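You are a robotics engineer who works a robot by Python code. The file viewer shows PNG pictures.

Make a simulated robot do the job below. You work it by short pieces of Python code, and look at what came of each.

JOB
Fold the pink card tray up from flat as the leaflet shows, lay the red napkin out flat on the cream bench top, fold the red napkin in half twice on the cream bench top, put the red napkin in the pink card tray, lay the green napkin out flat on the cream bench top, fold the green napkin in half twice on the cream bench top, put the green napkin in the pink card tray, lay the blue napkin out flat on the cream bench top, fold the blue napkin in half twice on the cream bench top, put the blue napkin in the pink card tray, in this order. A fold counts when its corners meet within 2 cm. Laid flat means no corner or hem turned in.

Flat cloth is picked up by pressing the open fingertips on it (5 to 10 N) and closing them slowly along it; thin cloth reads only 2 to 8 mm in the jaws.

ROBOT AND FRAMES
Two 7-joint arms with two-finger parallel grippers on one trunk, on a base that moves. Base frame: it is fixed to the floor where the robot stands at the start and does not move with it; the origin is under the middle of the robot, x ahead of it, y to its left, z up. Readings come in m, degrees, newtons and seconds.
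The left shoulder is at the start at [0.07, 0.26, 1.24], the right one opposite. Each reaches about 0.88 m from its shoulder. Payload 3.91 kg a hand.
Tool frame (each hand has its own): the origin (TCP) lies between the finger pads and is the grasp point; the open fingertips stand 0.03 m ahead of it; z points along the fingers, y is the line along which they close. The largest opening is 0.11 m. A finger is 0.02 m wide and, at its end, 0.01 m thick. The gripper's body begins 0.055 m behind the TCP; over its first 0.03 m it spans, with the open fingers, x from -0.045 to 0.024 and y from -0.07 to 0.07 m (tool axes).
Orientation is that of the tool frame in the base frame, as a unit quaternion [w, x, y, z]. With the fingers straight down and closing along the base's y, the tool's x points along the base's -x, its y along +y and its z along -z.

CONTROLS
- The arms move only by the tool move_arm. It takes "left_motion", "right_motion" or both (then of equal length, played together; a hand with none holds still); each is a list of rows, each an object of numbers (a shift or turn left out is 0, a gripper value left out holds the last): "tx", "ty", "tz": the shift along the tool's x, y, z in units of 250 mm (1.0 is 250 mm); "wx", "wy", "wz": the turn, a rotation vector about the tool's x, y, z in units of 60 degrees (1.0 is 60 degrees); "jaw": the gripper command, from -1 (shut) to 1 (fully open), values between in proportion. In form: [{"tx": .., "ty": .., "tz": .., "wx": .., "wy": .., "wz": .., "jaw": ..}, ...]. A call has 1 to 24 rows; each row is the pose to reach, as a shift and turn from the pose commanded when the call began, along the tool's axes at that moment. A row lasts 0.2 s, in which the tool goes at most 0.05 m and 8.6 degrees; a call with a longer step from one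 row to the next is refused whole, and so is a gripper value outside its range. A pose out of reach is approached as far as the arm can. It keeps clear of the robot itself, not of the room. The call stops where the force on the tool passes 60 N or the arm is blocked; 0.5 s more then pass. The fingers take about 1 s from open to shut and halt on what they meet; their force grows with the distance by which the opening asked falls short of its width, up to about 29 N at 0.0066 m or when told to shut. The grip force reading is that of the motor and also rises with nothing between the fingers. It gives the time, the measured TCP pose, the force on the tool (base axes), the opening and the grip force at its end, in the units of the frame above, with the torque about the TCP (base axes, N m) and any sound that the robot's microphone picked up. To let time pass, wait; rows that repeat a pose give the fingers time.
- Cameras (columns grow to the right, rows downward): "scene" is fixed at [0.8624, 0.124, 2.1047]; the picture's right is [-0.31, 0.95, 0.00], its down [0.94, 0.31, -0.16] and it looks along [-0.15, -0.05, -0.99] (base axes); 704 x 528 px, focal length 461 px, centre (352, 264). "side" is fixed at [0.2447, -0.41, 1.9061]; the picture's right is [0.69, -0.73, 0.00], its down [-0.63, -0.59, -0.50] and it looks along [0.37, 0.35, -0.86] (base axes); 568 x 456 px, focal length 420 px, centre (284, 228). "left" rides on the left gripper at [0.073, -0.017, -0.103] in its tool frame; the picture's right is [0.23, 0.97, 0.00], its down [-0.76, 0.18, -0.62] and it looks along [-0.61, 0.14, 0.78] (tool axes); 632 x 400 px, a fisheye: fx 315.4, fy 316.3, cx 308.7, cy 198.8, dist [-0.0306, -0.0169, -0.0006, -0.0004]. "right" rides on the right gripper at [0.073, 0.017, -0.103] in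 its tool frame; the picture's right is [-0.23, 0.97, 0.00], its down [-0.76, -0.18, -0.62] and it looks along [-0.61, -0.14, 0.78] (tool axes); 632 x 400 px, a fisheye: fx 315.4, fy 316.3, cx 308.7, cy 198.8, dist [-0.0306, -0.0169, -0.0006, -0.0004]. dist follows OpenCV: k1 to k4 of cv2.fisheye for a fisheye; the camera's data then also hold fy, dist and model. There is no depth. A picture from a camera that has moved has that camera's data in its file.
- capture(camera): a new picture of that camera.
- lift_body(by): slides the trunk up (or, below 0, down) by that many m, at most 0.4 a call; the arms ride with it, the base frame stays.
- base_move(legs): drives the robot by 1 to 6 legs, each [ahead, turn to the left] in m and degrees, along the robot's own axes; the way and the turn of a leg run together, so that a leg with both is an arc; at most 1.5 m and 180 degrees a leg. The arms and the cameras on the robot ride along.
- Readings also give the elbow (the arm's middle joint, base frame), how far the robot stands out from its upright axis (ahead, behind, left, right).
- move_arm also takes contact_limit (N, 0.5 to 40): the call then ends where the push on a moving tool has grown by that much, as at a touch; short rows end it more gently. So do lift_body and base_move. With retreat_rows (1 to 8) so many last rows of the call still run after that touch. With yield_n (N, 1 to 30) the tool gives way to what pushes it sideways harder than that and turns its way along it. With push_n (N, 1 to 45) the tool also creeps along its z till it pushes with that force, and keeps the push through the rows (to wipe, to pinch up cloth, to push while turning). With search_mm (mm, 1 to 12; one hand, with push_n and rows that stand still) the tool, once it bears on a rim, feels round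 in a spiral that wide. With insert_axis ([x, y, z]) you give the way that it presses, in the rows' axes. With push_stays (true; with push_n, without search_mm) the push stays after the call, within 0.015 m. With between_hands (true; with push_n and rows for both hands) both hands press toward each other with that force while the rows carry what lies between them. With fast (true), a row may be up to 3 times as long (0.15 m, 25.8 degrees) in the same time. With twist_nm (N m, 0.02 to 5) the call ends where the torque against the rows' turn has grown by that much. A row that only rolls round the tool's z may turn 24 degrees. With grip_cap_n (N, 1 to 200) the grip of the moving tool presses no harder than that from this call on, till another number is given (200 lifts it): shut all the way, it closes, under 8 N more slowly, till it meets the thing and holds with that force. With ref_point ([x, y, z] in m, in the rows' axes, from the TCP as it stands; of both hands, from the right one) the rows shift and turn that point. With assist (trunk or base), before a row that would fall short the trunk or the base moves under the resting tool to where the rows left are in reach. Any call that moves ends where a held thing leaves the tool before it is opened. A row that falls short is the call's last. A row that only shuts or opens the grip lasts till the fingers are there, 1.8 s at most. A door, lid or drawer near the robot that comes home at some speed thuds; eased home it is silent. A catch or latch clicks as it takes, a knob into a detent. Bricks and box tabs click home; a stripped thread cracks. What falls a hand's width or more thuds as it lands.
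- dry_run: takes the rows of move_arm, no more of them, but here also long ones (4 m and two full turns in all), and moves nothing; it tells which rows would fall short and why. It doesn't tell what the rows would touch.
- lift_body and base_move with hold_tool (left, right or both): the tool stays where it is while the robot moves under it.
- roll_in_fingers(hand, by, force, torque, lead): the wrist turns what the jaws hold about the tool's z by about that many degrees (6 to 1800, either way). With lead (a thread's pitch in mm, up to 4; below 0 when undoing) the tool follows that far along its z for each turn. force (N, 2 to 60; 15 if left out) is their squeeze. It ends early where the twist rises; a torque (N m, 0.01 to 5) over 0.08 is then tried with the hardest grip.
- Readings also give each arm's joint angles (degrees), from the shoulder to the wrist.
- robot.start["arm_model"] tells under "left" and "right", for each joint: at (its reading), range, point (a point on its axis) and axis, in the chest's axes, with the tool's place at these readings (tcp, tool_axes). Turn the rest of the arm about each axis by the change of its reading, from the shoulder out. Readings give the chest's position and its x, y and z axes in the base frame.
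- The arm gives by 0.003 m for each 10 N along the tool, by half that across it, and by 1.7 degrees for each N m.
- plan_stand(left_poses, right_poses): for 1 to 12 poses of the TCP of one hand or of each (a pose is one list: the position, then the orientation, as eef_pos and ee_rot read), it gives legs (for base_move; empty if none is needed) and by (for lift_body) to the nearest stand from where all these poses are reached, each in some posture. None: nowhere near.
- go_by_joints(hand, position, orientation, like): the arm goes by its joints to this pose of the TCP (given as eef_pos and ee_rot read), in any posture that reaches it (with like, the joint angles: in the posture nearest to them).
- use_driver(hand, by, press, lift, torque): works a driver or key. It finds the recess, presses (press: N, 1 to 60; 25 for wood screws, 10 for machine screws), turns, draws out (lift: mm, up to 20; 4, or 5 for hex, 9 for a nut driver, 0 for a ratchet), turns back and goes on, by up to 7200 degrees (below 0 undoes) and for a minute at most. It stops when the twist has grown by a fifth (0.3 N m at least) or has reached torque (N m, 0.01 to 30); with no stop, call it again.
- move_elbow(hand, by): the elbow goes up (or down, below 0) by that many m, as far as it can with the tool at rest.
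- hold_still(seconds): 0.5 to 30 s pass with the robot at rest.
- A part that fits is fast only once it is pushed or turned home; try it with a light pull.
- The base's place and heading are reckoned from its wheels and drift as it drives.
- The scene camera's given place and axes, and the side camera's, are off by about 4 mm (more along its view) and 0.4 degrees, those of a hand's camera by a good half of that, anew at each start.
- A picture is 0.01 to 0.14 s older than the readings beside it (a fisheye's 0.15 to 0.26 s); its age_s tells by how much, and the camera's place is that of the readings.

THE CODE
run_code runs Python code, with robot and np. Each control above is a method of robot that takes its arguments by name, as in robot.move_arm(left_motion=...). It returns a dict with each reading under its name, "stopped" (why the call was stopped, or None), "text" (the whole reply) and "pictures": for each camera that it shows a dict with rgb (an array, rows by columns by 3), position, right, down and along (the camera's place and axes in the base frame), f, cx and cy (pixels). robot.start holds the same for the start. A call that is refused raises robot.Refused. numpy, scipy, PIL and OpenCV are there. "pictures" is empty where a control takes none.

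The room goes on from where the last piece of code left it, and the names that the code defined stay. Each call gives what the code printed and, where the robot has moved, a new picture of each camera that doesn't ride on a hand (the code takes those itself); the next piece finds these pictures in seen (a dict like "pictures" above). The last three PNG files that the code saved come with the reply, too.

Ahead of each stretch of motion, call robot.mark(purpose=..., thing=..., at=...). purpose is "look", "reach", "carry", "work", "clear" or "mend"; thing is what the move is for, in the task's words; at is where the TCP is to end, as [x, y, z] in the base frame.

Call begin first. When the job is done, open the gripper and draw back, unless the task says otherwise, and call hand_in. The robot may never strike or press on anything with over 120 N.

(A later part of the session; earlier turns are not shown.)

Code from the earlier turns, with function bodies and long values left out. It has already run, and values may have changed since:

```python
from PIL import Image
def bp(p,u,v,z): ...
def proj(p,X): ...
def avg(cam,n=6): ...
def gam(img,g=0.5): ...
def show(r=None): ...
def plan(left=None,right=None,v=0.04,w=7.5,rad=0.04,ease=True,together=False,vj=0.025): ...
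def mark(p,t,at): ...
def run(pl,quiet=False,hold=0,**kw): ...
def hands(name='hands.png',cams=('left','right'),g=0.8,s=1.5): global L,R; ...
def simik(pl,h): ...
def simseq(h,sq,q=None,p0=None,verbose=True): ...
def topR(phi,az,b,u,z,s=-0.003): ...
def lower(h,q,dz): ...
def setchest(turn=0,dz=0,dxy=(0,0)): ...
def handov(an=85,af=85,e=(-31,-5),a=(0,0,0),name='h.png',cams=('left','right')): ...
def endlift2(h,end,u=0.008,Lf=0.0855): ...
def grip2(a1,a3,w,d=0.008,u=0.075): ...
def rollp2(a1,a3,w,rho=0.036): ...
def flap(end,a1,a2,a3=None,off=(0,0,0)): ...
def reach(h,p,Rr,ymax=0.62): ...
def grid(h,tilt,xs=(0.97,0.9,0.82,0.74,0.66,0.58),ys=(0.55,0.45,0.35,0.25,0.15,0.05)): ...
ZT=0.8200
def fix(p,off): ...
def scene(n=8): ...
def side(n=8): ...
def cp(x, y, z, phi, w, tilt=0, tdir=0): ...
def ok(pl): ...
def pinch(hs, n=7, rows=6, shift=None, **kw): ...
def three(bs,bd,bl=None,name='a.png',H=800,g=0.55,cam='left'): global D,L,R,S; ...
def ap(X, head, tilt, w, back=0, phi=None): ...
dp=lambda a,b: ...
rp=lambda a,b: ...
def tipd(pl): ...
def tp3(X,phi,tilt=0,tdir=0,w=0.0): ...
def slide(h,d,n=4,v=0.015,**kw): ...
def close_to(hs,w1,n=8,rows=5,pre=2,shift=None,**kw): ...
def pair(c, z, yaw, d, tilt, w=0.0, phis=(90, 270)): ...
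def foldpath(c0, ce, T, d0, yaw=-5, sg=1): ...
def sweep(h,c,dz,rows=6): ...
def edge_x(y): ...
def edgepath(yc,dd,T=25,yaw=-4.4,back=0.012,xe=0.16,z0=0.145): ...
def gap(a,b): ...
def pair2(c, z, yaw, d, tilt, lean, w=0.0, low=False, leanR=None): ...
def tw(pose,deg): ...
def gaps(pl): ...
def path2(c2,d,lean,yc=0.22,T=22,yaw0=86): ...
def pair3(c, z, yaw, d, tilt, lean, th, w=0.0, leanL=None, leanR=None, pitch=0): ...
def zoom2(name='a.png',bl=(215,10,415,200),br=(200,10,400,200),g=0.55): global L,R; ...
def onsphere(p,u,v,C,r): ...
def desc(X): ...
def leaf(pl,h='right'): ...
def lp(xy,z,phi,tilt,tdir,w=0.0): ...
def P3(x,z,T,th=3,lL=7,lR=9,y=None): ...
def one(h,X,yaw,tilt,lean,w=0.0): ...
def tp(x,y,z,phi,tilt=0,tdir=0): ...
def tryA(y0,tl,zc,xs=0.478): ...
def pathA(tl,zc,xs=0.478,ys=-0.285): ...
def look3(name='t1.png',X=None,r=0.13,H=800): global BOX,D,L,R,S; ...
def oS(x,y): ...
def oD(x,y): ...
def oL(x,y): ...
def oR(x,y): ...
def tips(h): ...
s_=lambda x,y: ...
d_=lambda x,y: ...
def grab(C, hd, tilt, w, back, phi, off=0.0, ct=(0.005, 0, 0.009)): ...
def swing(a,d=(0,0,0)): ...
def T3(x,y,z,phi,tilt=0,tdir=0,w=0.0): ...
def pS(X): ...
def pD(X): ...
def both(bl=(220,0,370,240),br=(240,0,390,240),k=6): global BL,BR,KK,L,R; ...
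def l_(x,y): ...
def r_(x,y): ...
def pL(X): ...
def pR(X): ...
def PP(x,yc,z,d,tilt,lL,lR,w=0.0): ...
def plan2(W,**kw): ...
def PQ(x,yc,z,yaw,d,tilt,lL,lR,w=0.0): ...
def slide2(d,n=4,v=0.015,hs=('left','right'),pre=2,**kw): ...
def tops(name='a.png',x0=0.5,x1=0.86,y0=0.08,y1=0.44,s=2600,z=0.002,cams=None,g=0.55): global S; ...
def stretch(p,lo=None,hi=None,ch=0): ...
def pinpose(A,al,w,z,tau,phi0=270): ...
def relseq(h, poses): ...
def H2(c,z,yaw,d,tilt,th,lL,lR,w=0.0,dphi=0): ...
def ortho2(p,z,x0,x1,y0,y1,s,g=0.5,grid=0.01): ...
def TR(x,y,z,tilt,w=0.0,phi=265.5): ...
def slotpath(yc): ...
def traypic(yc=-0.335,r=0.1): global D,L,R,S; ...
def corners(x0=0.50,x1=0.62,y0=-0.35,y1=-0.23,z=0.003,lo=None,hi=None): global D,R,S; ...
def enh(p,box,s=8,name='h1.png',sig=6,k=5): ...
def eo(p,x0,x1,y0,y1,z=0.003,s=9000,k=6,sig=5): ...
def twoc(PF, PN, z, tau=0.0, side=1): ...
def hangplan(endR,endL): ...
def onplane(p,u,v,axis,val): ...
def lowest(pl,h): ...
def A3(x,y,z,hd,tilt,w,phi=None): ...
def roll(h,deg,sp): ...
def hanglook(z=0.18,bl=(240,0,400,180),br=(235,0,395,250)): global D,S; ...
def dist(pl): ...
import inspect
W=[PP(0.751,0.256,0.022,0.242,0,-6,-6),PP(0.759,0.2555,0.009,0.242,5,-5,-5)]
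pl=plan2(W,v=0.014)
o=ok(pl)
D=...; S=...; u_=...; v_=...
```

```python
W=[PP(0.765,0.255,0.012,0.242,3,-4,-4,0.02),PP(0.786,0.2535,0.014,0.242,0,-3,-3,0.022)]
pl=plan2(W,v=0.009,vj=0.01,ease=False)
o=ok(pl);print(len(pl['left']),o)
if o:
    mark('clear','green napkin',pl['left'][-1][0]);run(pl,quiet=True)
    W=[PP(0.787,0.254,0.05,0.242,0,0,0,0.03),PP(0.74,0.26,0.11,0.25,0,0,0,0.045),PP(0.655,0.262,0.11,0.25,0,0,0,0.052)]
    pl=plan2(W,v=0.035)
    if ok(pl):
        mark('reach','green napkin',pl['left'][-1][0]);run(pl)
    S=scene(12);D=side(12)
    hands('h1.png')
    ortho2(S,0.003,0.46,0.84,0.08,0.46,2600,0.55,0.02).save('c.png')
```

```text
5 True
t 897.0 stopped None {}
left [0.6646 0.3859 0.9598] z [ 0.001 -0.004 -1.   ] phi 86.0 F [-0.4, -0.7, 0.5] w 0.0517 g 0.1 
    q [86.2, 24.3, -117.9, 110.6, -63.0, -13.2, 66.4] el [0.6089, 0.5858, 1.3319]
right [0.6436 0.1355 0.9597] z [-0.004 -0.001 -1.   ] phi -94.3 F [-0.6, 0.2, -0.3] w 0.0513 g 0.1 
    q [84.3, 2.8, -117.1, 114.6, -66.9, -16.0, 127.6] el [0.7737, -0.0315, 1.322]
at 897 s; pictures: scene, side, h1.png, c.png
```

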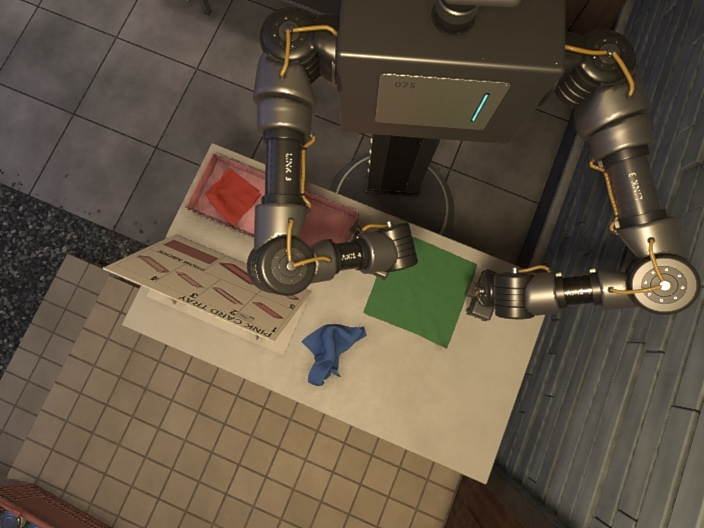

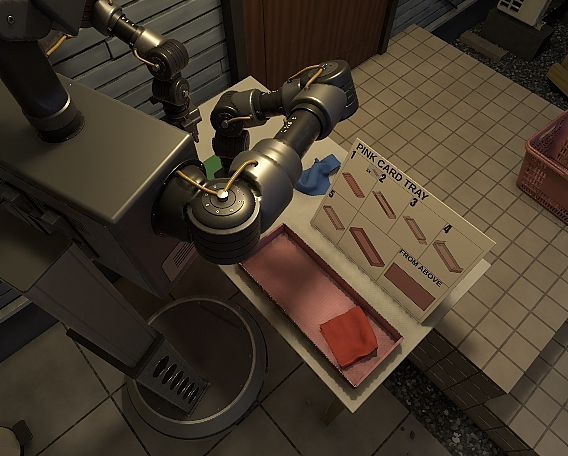

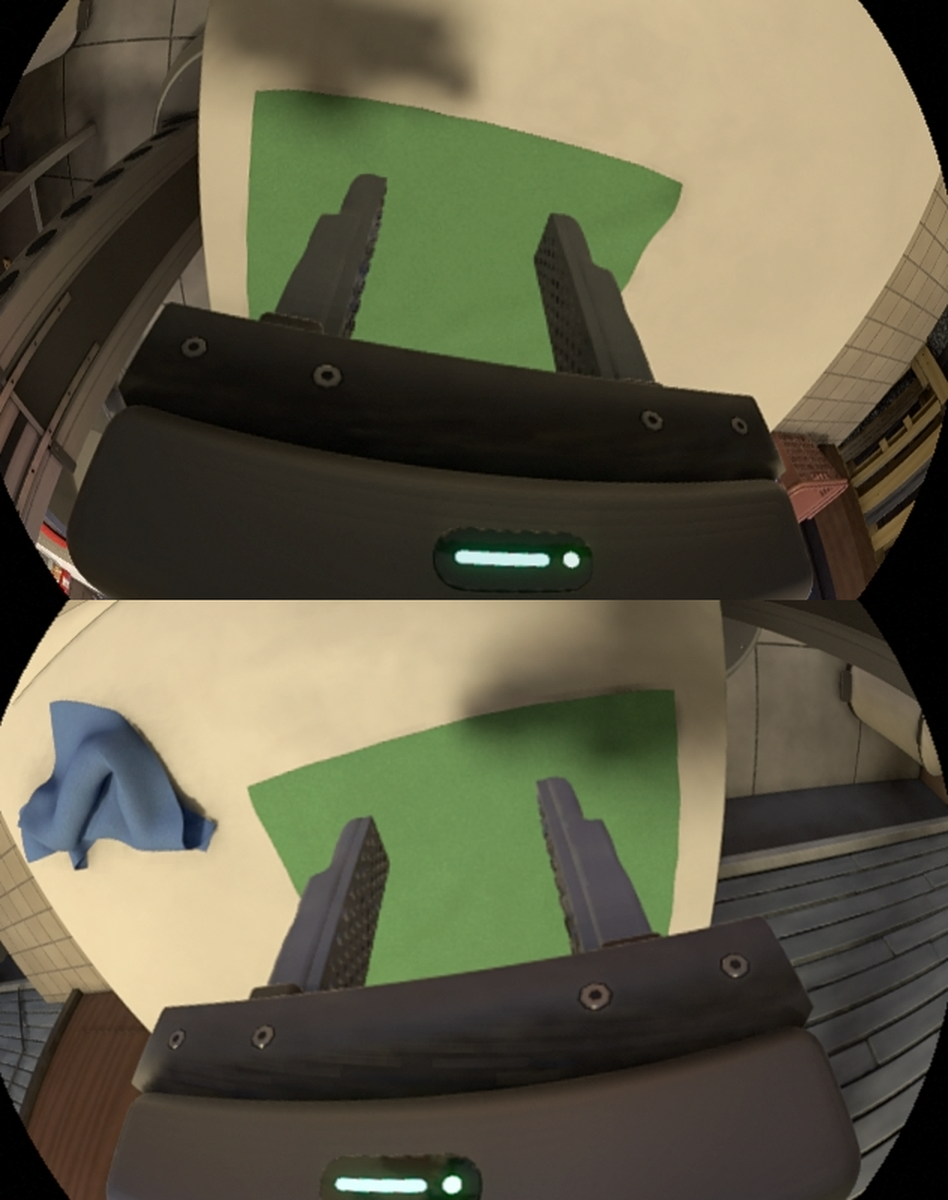

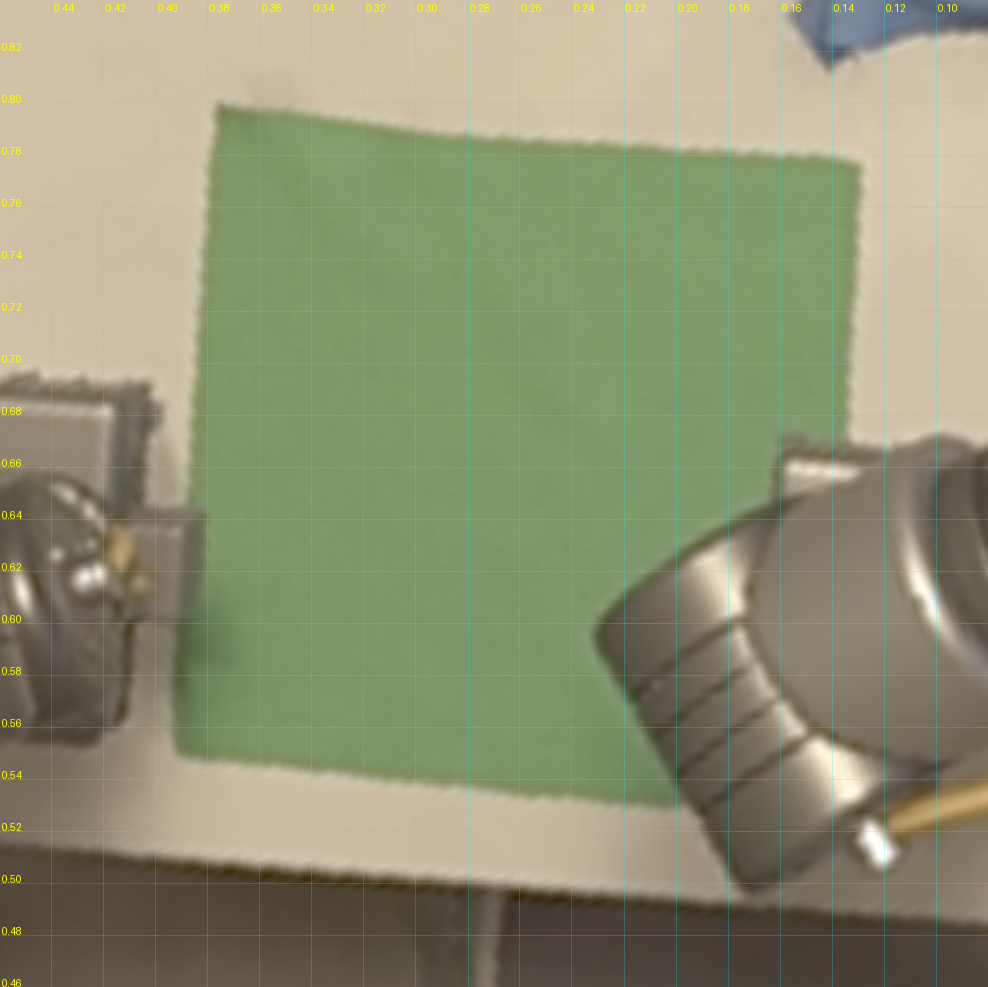

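```python
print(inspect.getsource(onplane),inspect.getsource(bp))
L=avg('left',8);R=avg('right',8)
def gmask(p,col='g'):
    c=p['rgb'].astype(float);s=c.sum(2)+1
    return (c[...,1]-c[...,0])/s if col=='g' else (c[...,2]-c[...,0])/s
ims=[ortho2(p,0.002,0.50,0.82,0.11,0.41,2100,0.6,0.02) for p in (S,L,R)]
im=Image.new('RGB',(sum(i.width for i in ims),ims[0].height))
for k,i in enumerate(ims): im.paste(i,(k*i.width,0))
im.save('a.png')
print(PP.__code__.co_filename)
```

```text
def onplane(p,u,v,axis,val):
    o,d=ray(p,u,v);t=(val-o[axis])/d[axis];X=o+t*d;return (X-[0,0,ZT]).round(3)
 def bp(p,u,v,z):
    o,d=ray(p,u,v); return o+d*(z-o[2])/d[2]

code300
at 897 s; pictures: a.png
```

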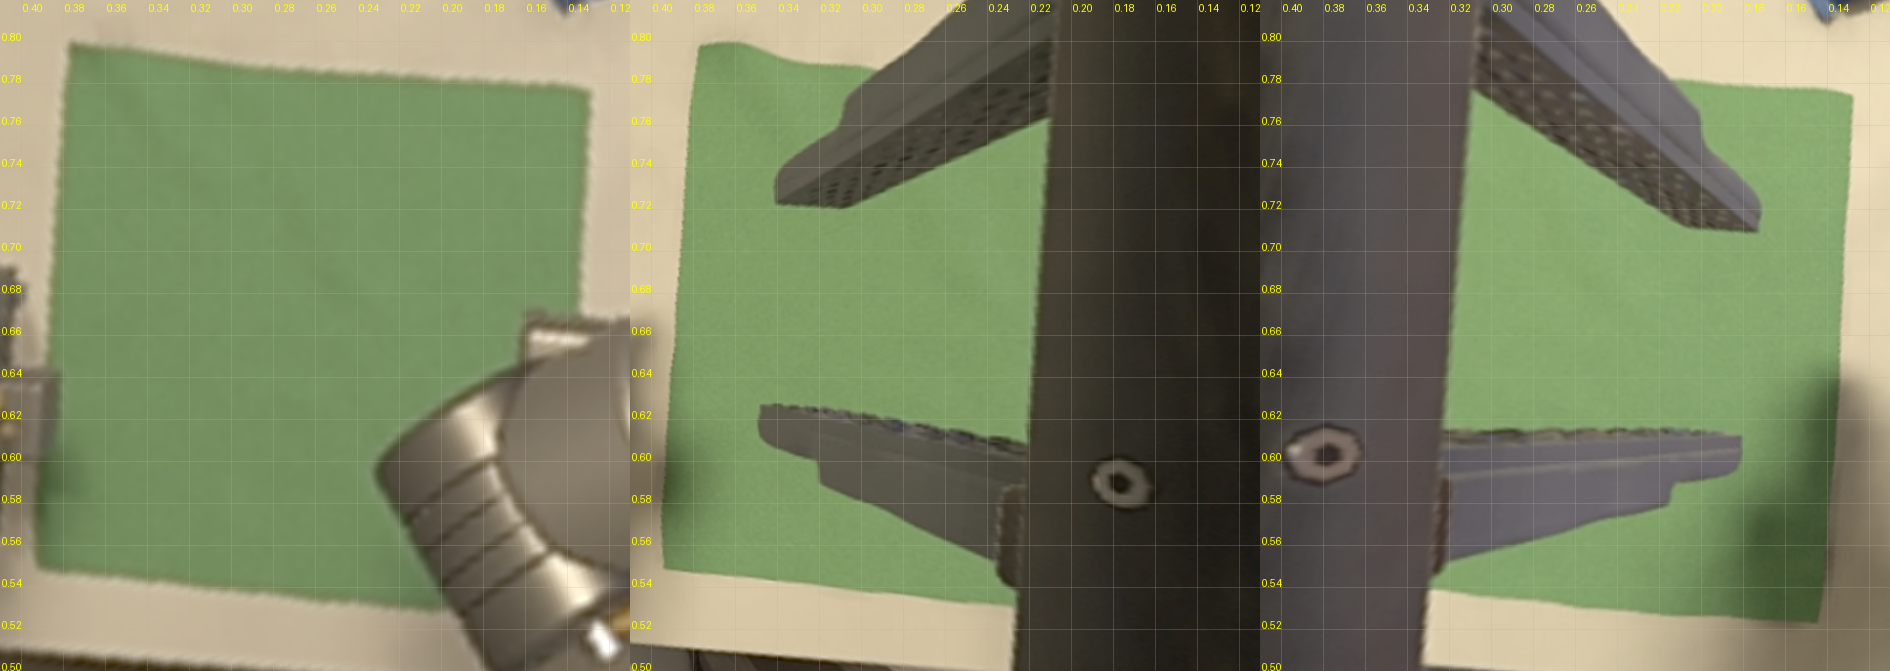

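```python
import linecache
ks=sorted(int(k[4:]) for k in linecache.cache if k.startswith('code') and k[4:].isdigit());print(ks[0],ks[-1],len(ks))
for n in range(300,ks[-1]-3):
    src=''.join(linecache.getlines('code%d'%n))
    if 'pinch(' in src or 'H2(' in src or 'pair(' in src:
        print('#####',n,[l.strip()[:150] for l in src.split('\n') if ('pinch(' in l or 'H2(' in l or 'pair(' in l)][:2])
```

```text
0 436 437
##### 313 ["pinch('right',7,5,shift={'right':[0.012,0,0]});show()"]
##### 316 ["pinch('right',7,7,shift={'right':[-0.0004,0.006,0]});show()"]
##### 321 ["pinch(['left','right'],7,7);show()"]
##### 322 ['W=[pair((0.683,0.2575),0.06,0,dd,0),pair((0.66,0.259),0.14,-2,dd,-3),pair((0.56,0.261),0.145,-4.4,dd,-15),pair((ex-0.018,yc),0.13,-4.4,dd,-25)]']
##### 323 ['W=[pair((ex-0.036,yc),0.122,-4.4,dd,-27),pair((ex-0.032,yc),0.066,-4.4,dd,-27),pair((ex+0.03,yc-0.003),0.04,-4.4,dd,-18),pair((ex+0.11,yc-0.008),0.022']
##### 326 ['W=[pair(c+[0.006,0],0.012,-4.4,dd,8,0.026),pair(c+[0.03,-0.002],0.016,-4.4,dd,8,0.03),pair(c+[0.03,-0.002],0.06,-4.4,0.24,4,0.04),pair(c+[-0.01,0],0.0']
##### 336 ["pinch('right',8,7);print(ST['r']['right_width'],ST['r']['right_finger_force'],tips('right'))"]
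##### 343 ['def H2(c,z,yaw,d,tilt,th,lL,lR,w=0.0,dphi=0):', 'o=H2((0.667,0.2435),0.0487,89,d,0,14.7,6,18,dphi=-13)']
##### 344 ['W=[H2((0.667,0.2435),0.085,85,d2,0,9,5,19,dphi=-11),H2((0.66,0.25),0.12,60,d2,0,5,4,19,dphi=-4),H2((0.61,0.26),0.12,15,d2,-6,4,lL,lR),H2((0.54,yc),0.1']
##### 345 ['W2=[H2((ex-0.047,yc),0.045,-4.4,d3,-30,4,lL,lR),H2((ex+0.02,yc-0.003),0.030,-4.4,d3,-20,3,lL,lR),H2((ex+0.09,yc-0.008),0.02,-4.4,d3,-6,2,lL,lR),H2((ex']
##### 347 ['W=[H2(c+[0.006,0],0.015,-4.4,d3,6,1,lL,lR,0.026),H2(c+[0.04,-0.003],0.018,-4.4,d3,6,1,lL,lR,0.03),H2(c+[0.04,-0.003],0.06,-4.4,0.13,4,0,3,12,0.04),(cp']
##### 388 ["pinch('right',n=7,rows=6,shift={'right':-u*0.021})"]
at 897 s; pictures: none, as the robot has not moved
```

```python
l1=cp(0.6677,0.3729,0.005,86,0.052);r1=cp(0.6465,0.1497,0.005,266,0.052)
pl=plan(left=[cp(0.6675,0.374,0.035,86,0.052),l1],right=[cp(0.6463,0.1487,0.035,266,0.052),r1],v=0.03,together=True);print(gaps(pl))
if ok(pl):
    mark('reach','green napkin',l1[0]);run(pl,quiet=True)
    print(tips('left'),tips('right'))
    L=avg('left',4);R=avg('right',4)
    mark('work','fold the green napkin in half',l1[0])
    pinch(['left','right'],7,7);show()
    print(tips('left'),tips('right'))
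    hands('h1.png',s=2,g=0.6)
    ims=[ortho2(p,0.002,0.53,0.79,0.11,0.41,2100,0.6,0.02) for p in (scene(6),L,R)]
    im=Image.new('RGB',(sum(i.width for i in ims),ims[0].height))
    for k,i in enumerate(ims): im.paste(i,(k*i.width,0))
    im.save('a.png')
```

```text
0.134
[0.6672 0.3716 0.8249] [0.6446 0.1472 0.825 ]
t 906.9 stopped None {}
left [0.6668 0.371  0.8508] z [ 0.004 -0.002 -1.   ] phi 86.4 F [0.1, -0.5, 8.1] w 0.002 g 29.6 
    q [73.5, 19.2, -121.1, 94.2, -54.2, -18.2, 56.5] el [0.605, 0.5519, 1.2522]
right [0.6438 0.1482 0.8509] z [ 0.001 -0.001 -1.   ] phi -93.6 F [0.3, 1.4, 5.0] w 0.002 g 29.0 
    q [71.7, 0.2, -123.4, 96.4, -58.7, -21.7, 112.7] el [0.7534, -0.0231, 1.2358]
[0.6669 0.371  0.8208] [0.6438 0.1482 0.8209]
at 907 s; pictures: scene, side, h1.png, a.png
```

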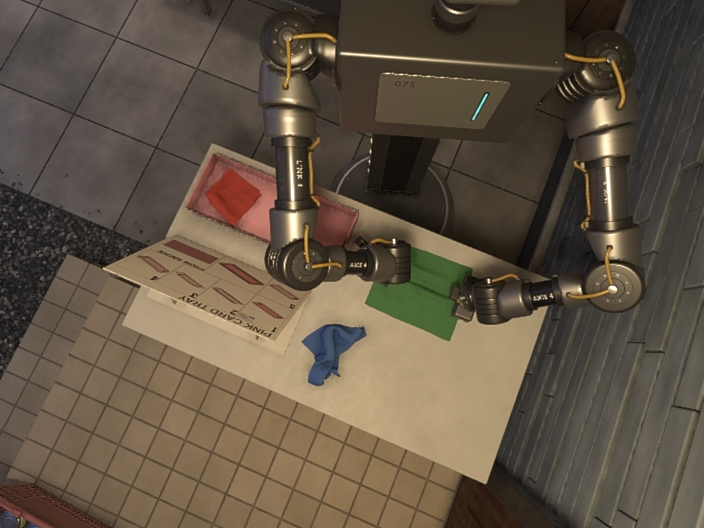

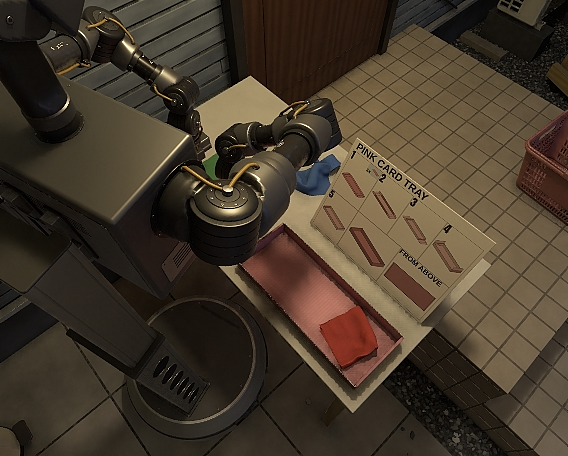

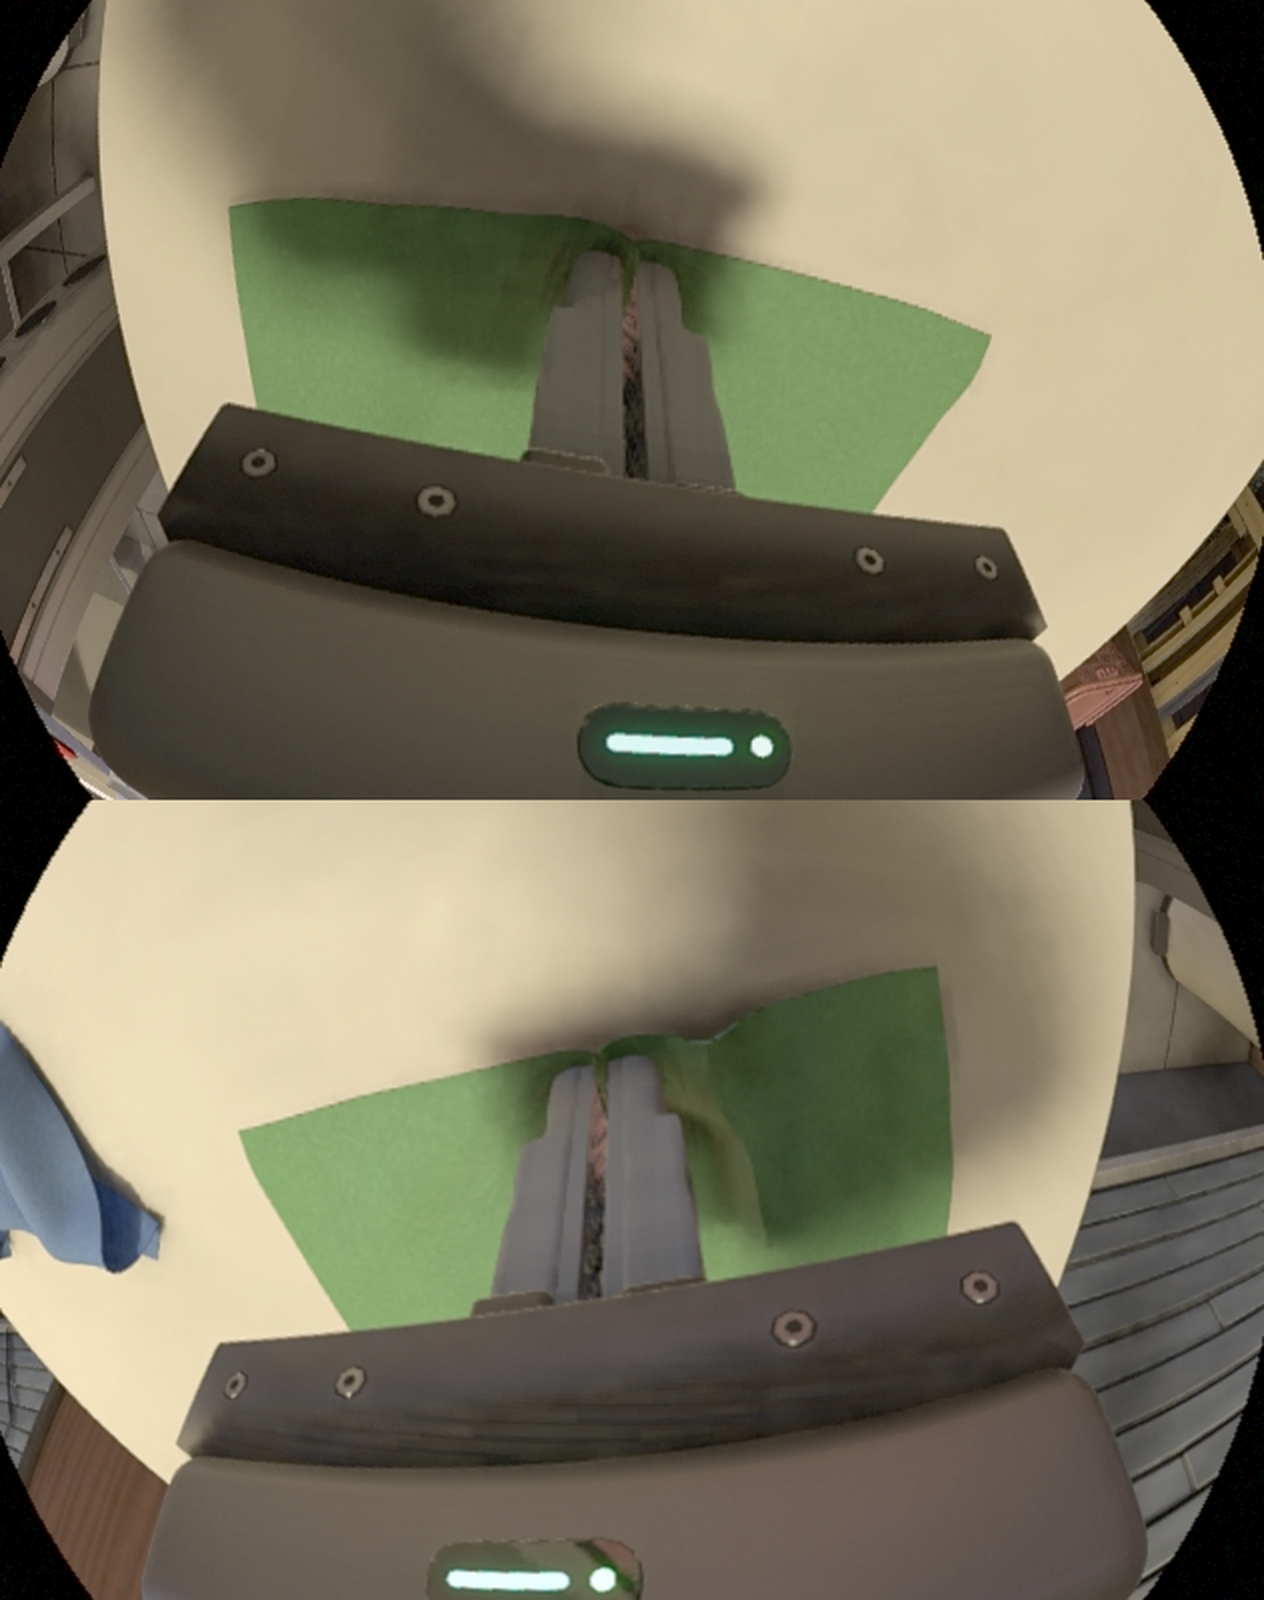

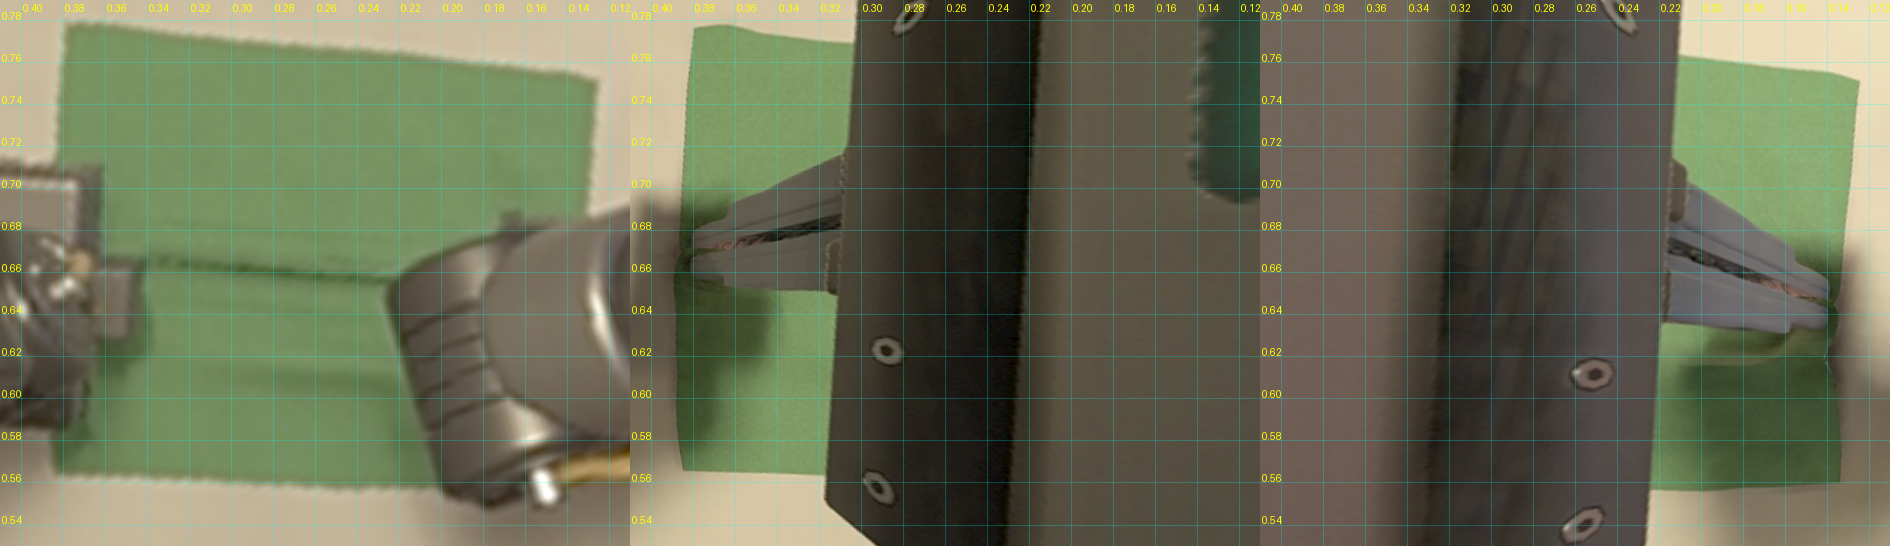

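```python
yc=0.262;ex=edge_x(yc);dd=0.2255
W=[pair((0.656,0.261),0.06,-5.6,dd,0),pair((0.64,0.261),0.14,-5,dd,-3),pair((0.56,0.2615),0.145,-4.4,dd,-15),pair((ex-0.036,yc),0.125,-4.4,dd,-27)]
pl=plan2(W,v=0.033,w=6);print(gaps(pl),leaf(pl),len(pl['left']))
if ok(pl):
    mark('work','fold the green napkin in half',W[-1][0][0]);run(pl)
    import time;time.sleep(1.5)
    both((220,20,420,220),(200,20,400,220),4)
    S=scene(8)
    ortho2(S,0.1,0.40,0.56,0.12,0.40,5000,0.55,0.01).save('a.png')
```

```text
0.134 0.22 11
t 909.7 stopped None {}
left [0.489  0.3732 0.973 ] z [-0.455  0.037 -0.89 ] phi 85.5 F [0.1, 0.3, -0.1] w 0.002 g 28.7 
    q [81.4, 23.2, -119.0, 126.4, -71.2, 1.7, 83.0] el [0.6031, 0.5774, 1.303]
right [0.4714 0.1495 0.9715] z [-0.453  0.038 -0.891] phi -94.7 F [-0.2, 0.3, 0.5] w 0.002 g 29.0 
    q [72.3, 1.1, -110.1, 122.3, -61.5, -7.6, 134.6] el [0.7556, -0.0225, 1.2498]
at 911 s; pictures: scene, side, h1.png, a.png
```

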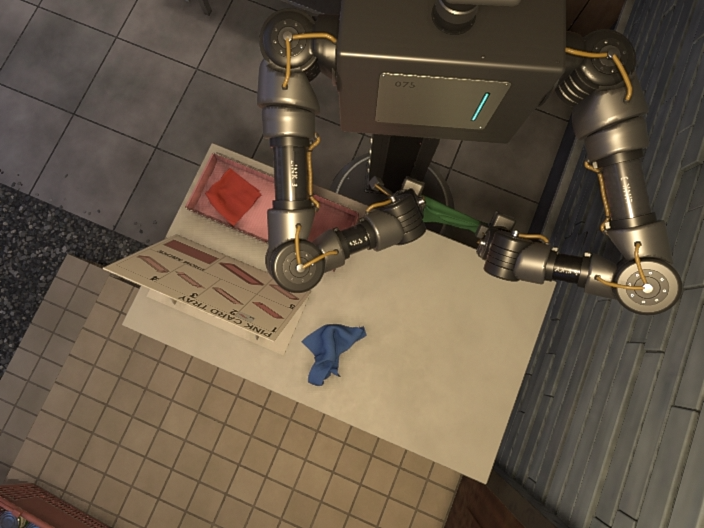

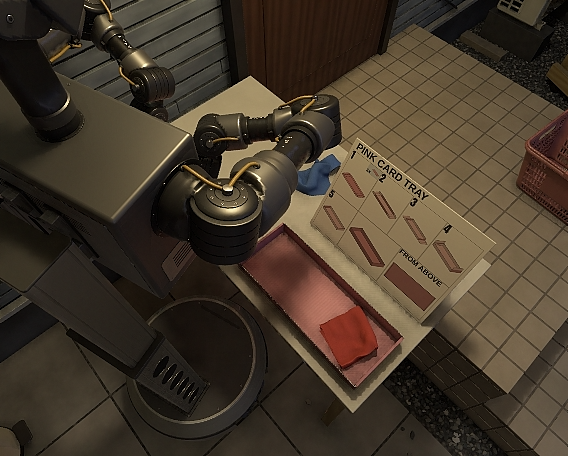

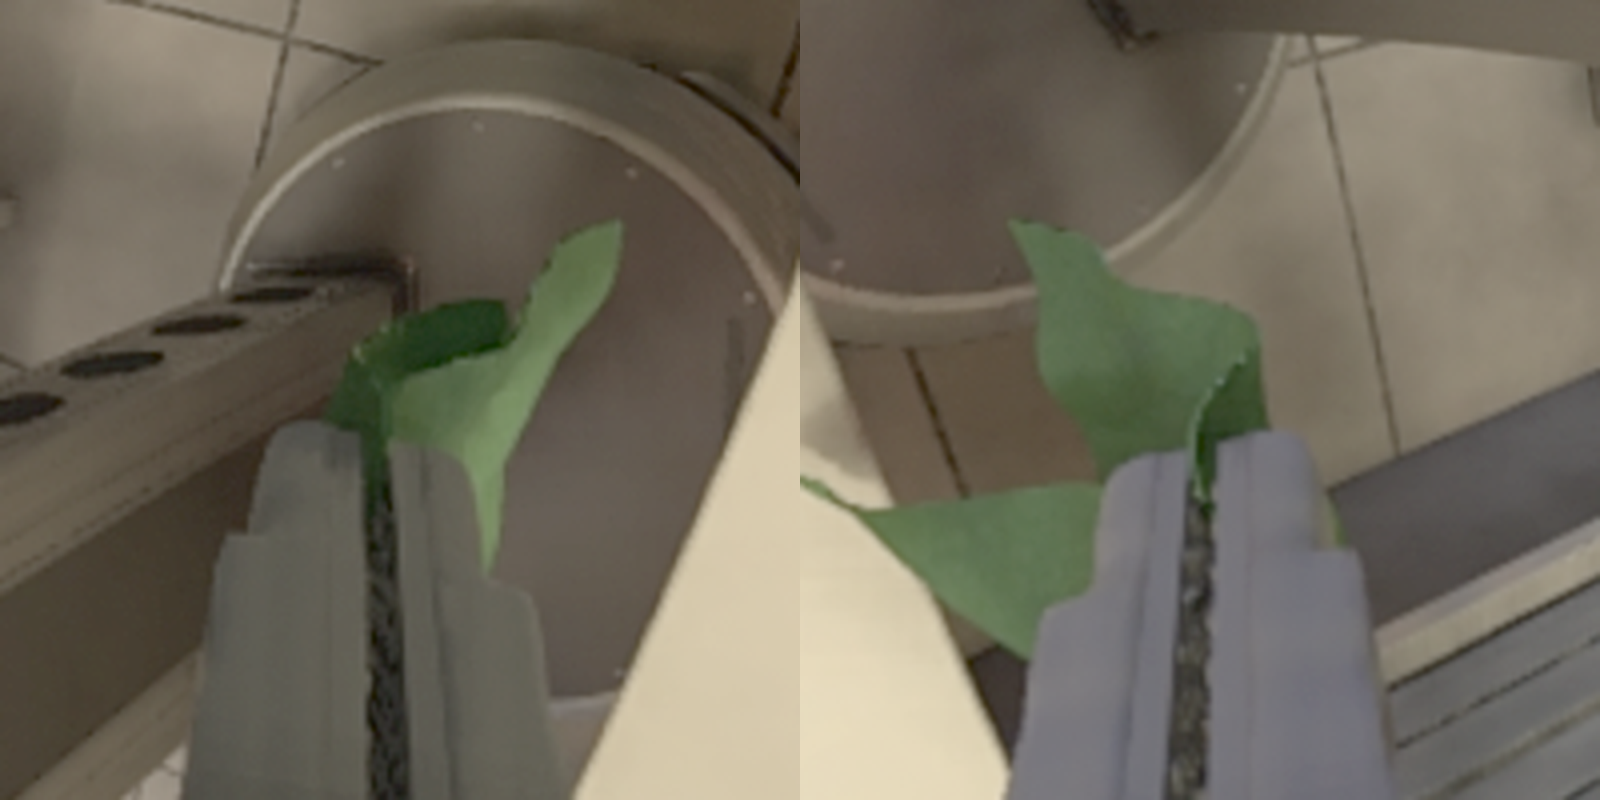

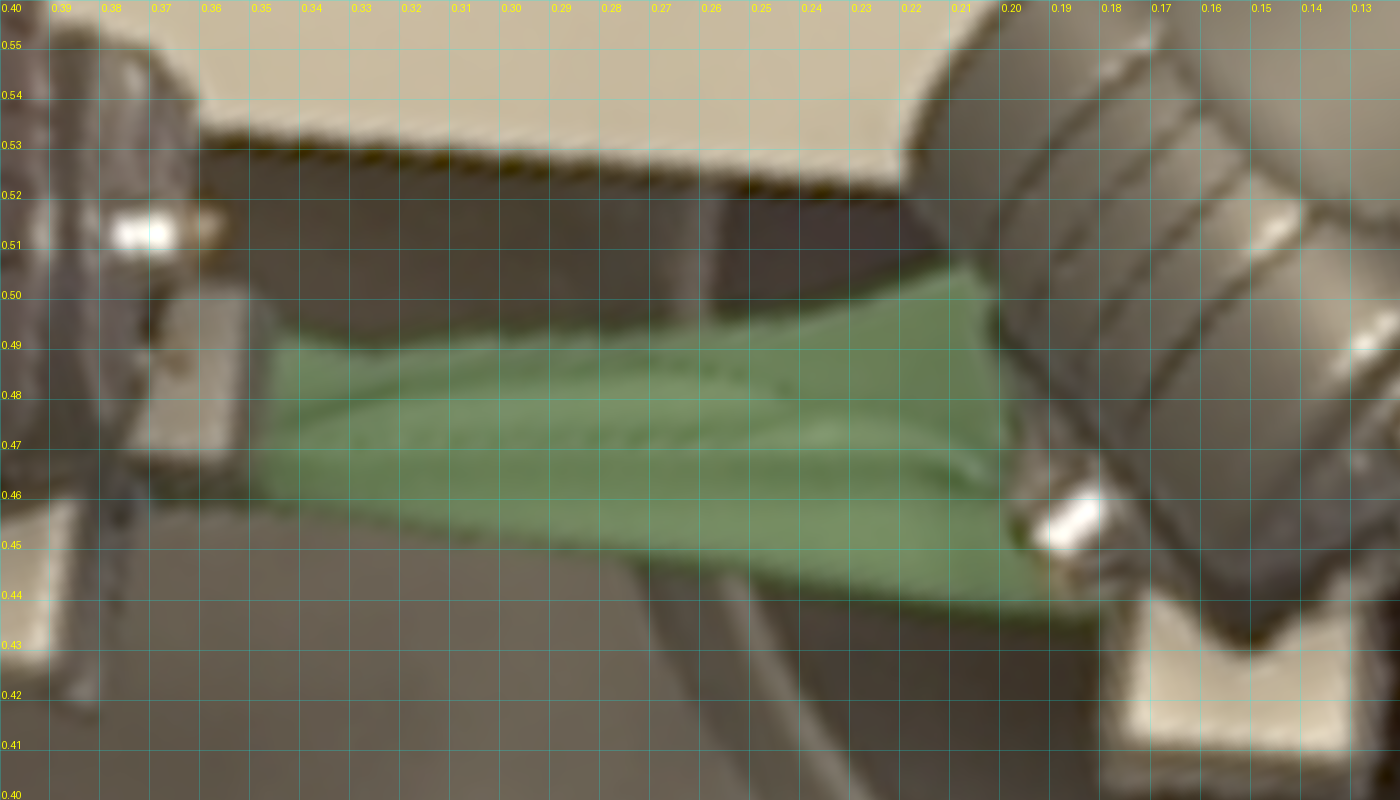

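```python
R=avg('right',10);L=avg('left',6);S=scene(10);D=side(8)
Image.fromarray(gam(R['rgb'],0.5)).crop((130,20,400,230)).resize((1620,1260),Image.LANCZOS).save('h1.png')
ortho2(S,0.02,0.40,0.56,0.08,0.40,5000,0.55,0.01).save('a.png')
print(tips('right'))
```

```text
[0.4578 0.1506 0.9448]
at 911 s; pictures: h1.png, a.png
```

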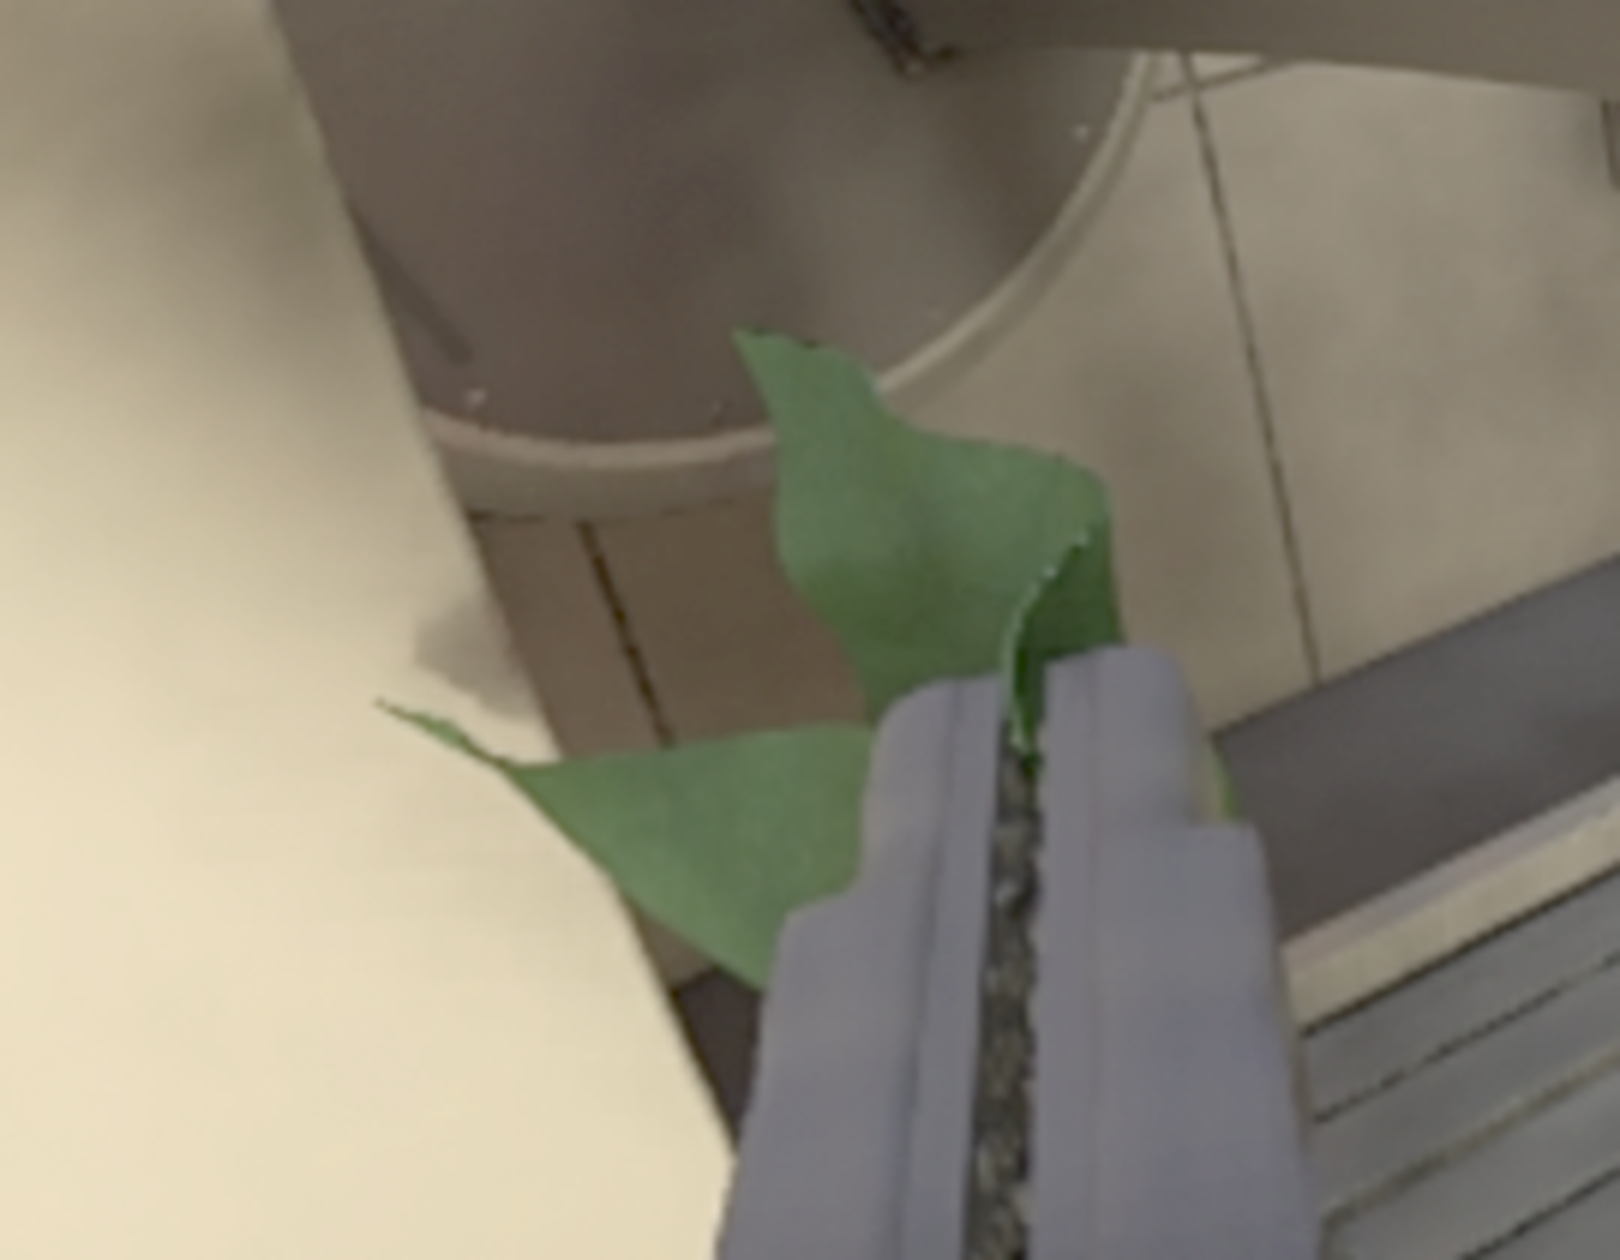

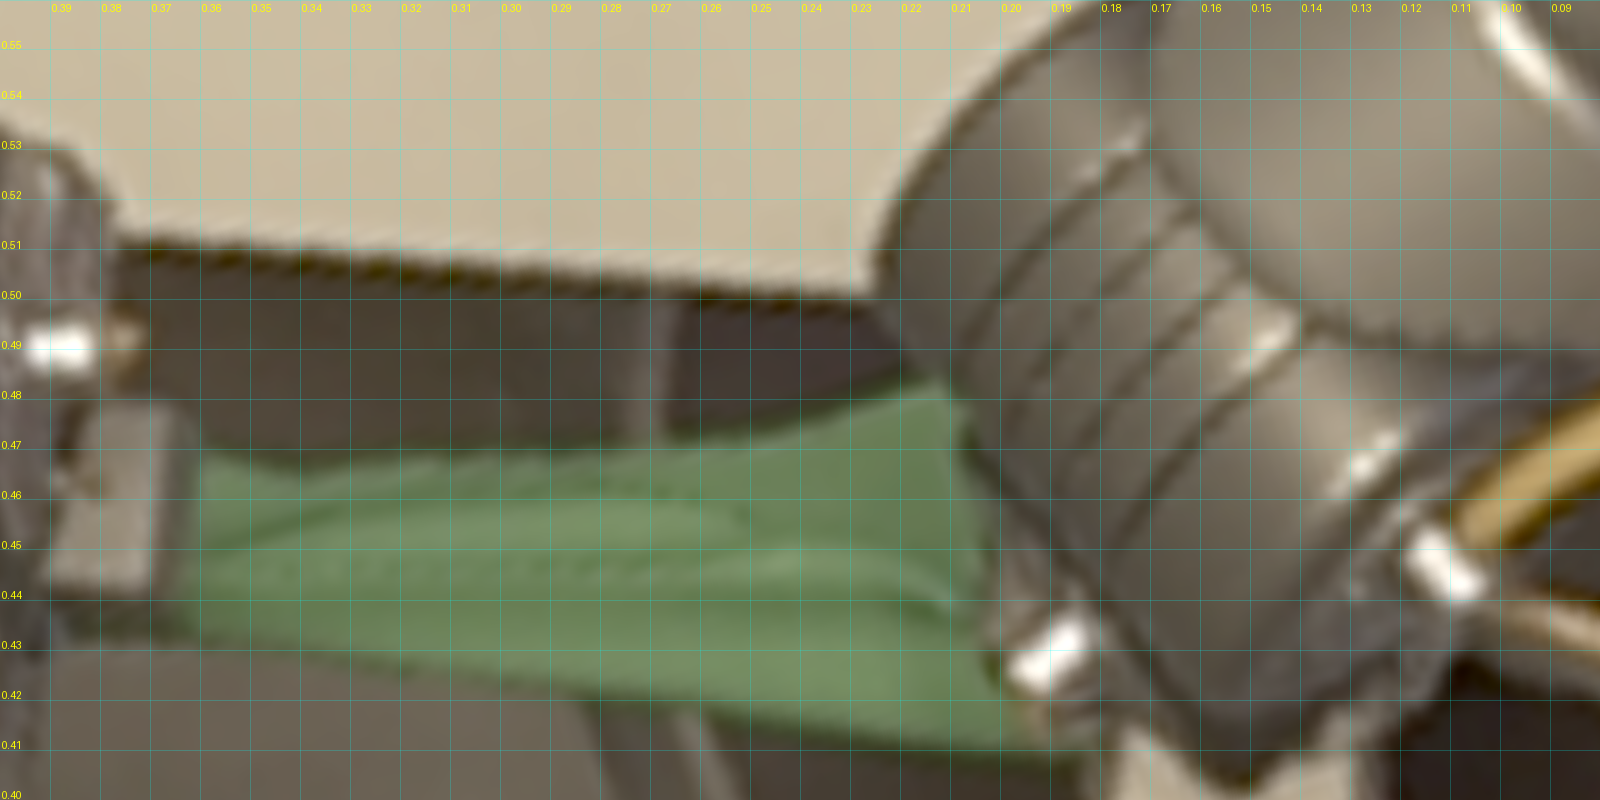

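```python
t=tips('right')
print('shadow',bp(R,130+420/6,20+660/6,ZT))
for nm,px in (('far corner',(378,702)),('far bend',(520,772)),('near corner',(740,330)),('near bulge',(1100,490))):
    for z in (0.01,0.02,0.03,0.04,0.05,0.07,0.09):
        X=bp(R,130+px[0]/6,20+px[1]/6,ZT+z);print(nm,z,X[:2].round(3),np.linalg.norm(X-t).round(3))
```

```text
shadow [0.5014 0.1575 0.82  ]
far corner 0.01 [0.509 0.156] 0.126
far corner 0.02 [0.508 0.153] 0.116
far corner 0.03 [0.508 0.149] 0.107
far corner 0.04 [0.507 0.146] 0.098
far corner 0.05 [0.507 0.143] 0.09
far corner 0.07 [0.506 0.136] 0.075
far corner 0.09 [0.505 0.129] 0.063
far bend 0.01 [0.497 0.176] 0.124
far bend 0.02 [0.497 0.172] 0.114
far bend 0.03 [0.497 0.167] 0.104
far bend 0.04 [0.497 0.163] 0.094
far bend 0.05 [0.497 0.159] 0.085
far bend 0.07 [0.497 0.15 ] 0.067
far bend 0.09 [0.497 0.142] 0.053
near corner 0.01 [0.444 0.134] 0.117
near corner 0.02 [0.446 0.132] 0.107
near corner 0.03 [0.449 0.129] 0.098
near corner 0.04 [0.451 0.126] 0.088
near corner 0.05 [0.453 0.124] 0.08
near corner 0.07 [0.457 0.119] 0.063
near corner 0.09 [0.462 0.114] 0.051
near bulge 0.01 [0.404 0.179] 0.13
near bulge 0.02 [0.407 0.175] 0.119
near bulge 0.03 [0.411 0.171] 0.107
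near bulge 0.04 [0.415 0.166] 0.096
near bulge 0.05 [0.419 0.162] 0.085
near bulge 0.07 [0.427 0.153] 0.063
near bulge 0.09 [0.435 0.144] 0.042
at 911 s; pictures: none, as the robot has not moved
```

```python
W=[pair((ex-0.066,yc),0.122,-4.4,dd,-30),pair((ex-0.064,yc),0.058,-4.4,dd,-32),pair((ex-0.01,yc-0.001),0.042,-4.4,dd,-26)]
pl=plan2(W,v=0.022,w=5,rad=0.015);print(gaps(pl),len(pl['left']))
if ok(pl):
    mark('work','fold the green napkin in half',W[-1][0][0]);run(pl)
    time.sleep(0.8)
    both((200,20,440,220),(180,20,420,220),4)
```

```text
0.135 8
t 912.8 stopped None {}
left [0.5145 0.3734 0.8888] z [-0.442  0.037 -0.896] phi 85.5 F [-1.3, -0.7, -0.1] w 0.002 g 29.1 
    q [73.2, 20.4, -122.2, 109.3, -67.9, -2.3, 70.2] el [0.5997, 0.5597, 1.2522]
right [0.4978 0.1469 0.889 ] z [-0.436  0.035 -0.899] phi -94.6 F [0.3, 0.0, -0.4] w 0.002 g 28.9 
    q [65.5, 3.1, -116.0, 108.1, -57.3, -9.2, 118.4] el [0.7383, -0.044, 1.2028]
at 913 s; pictures: scene, side, h1.png
```

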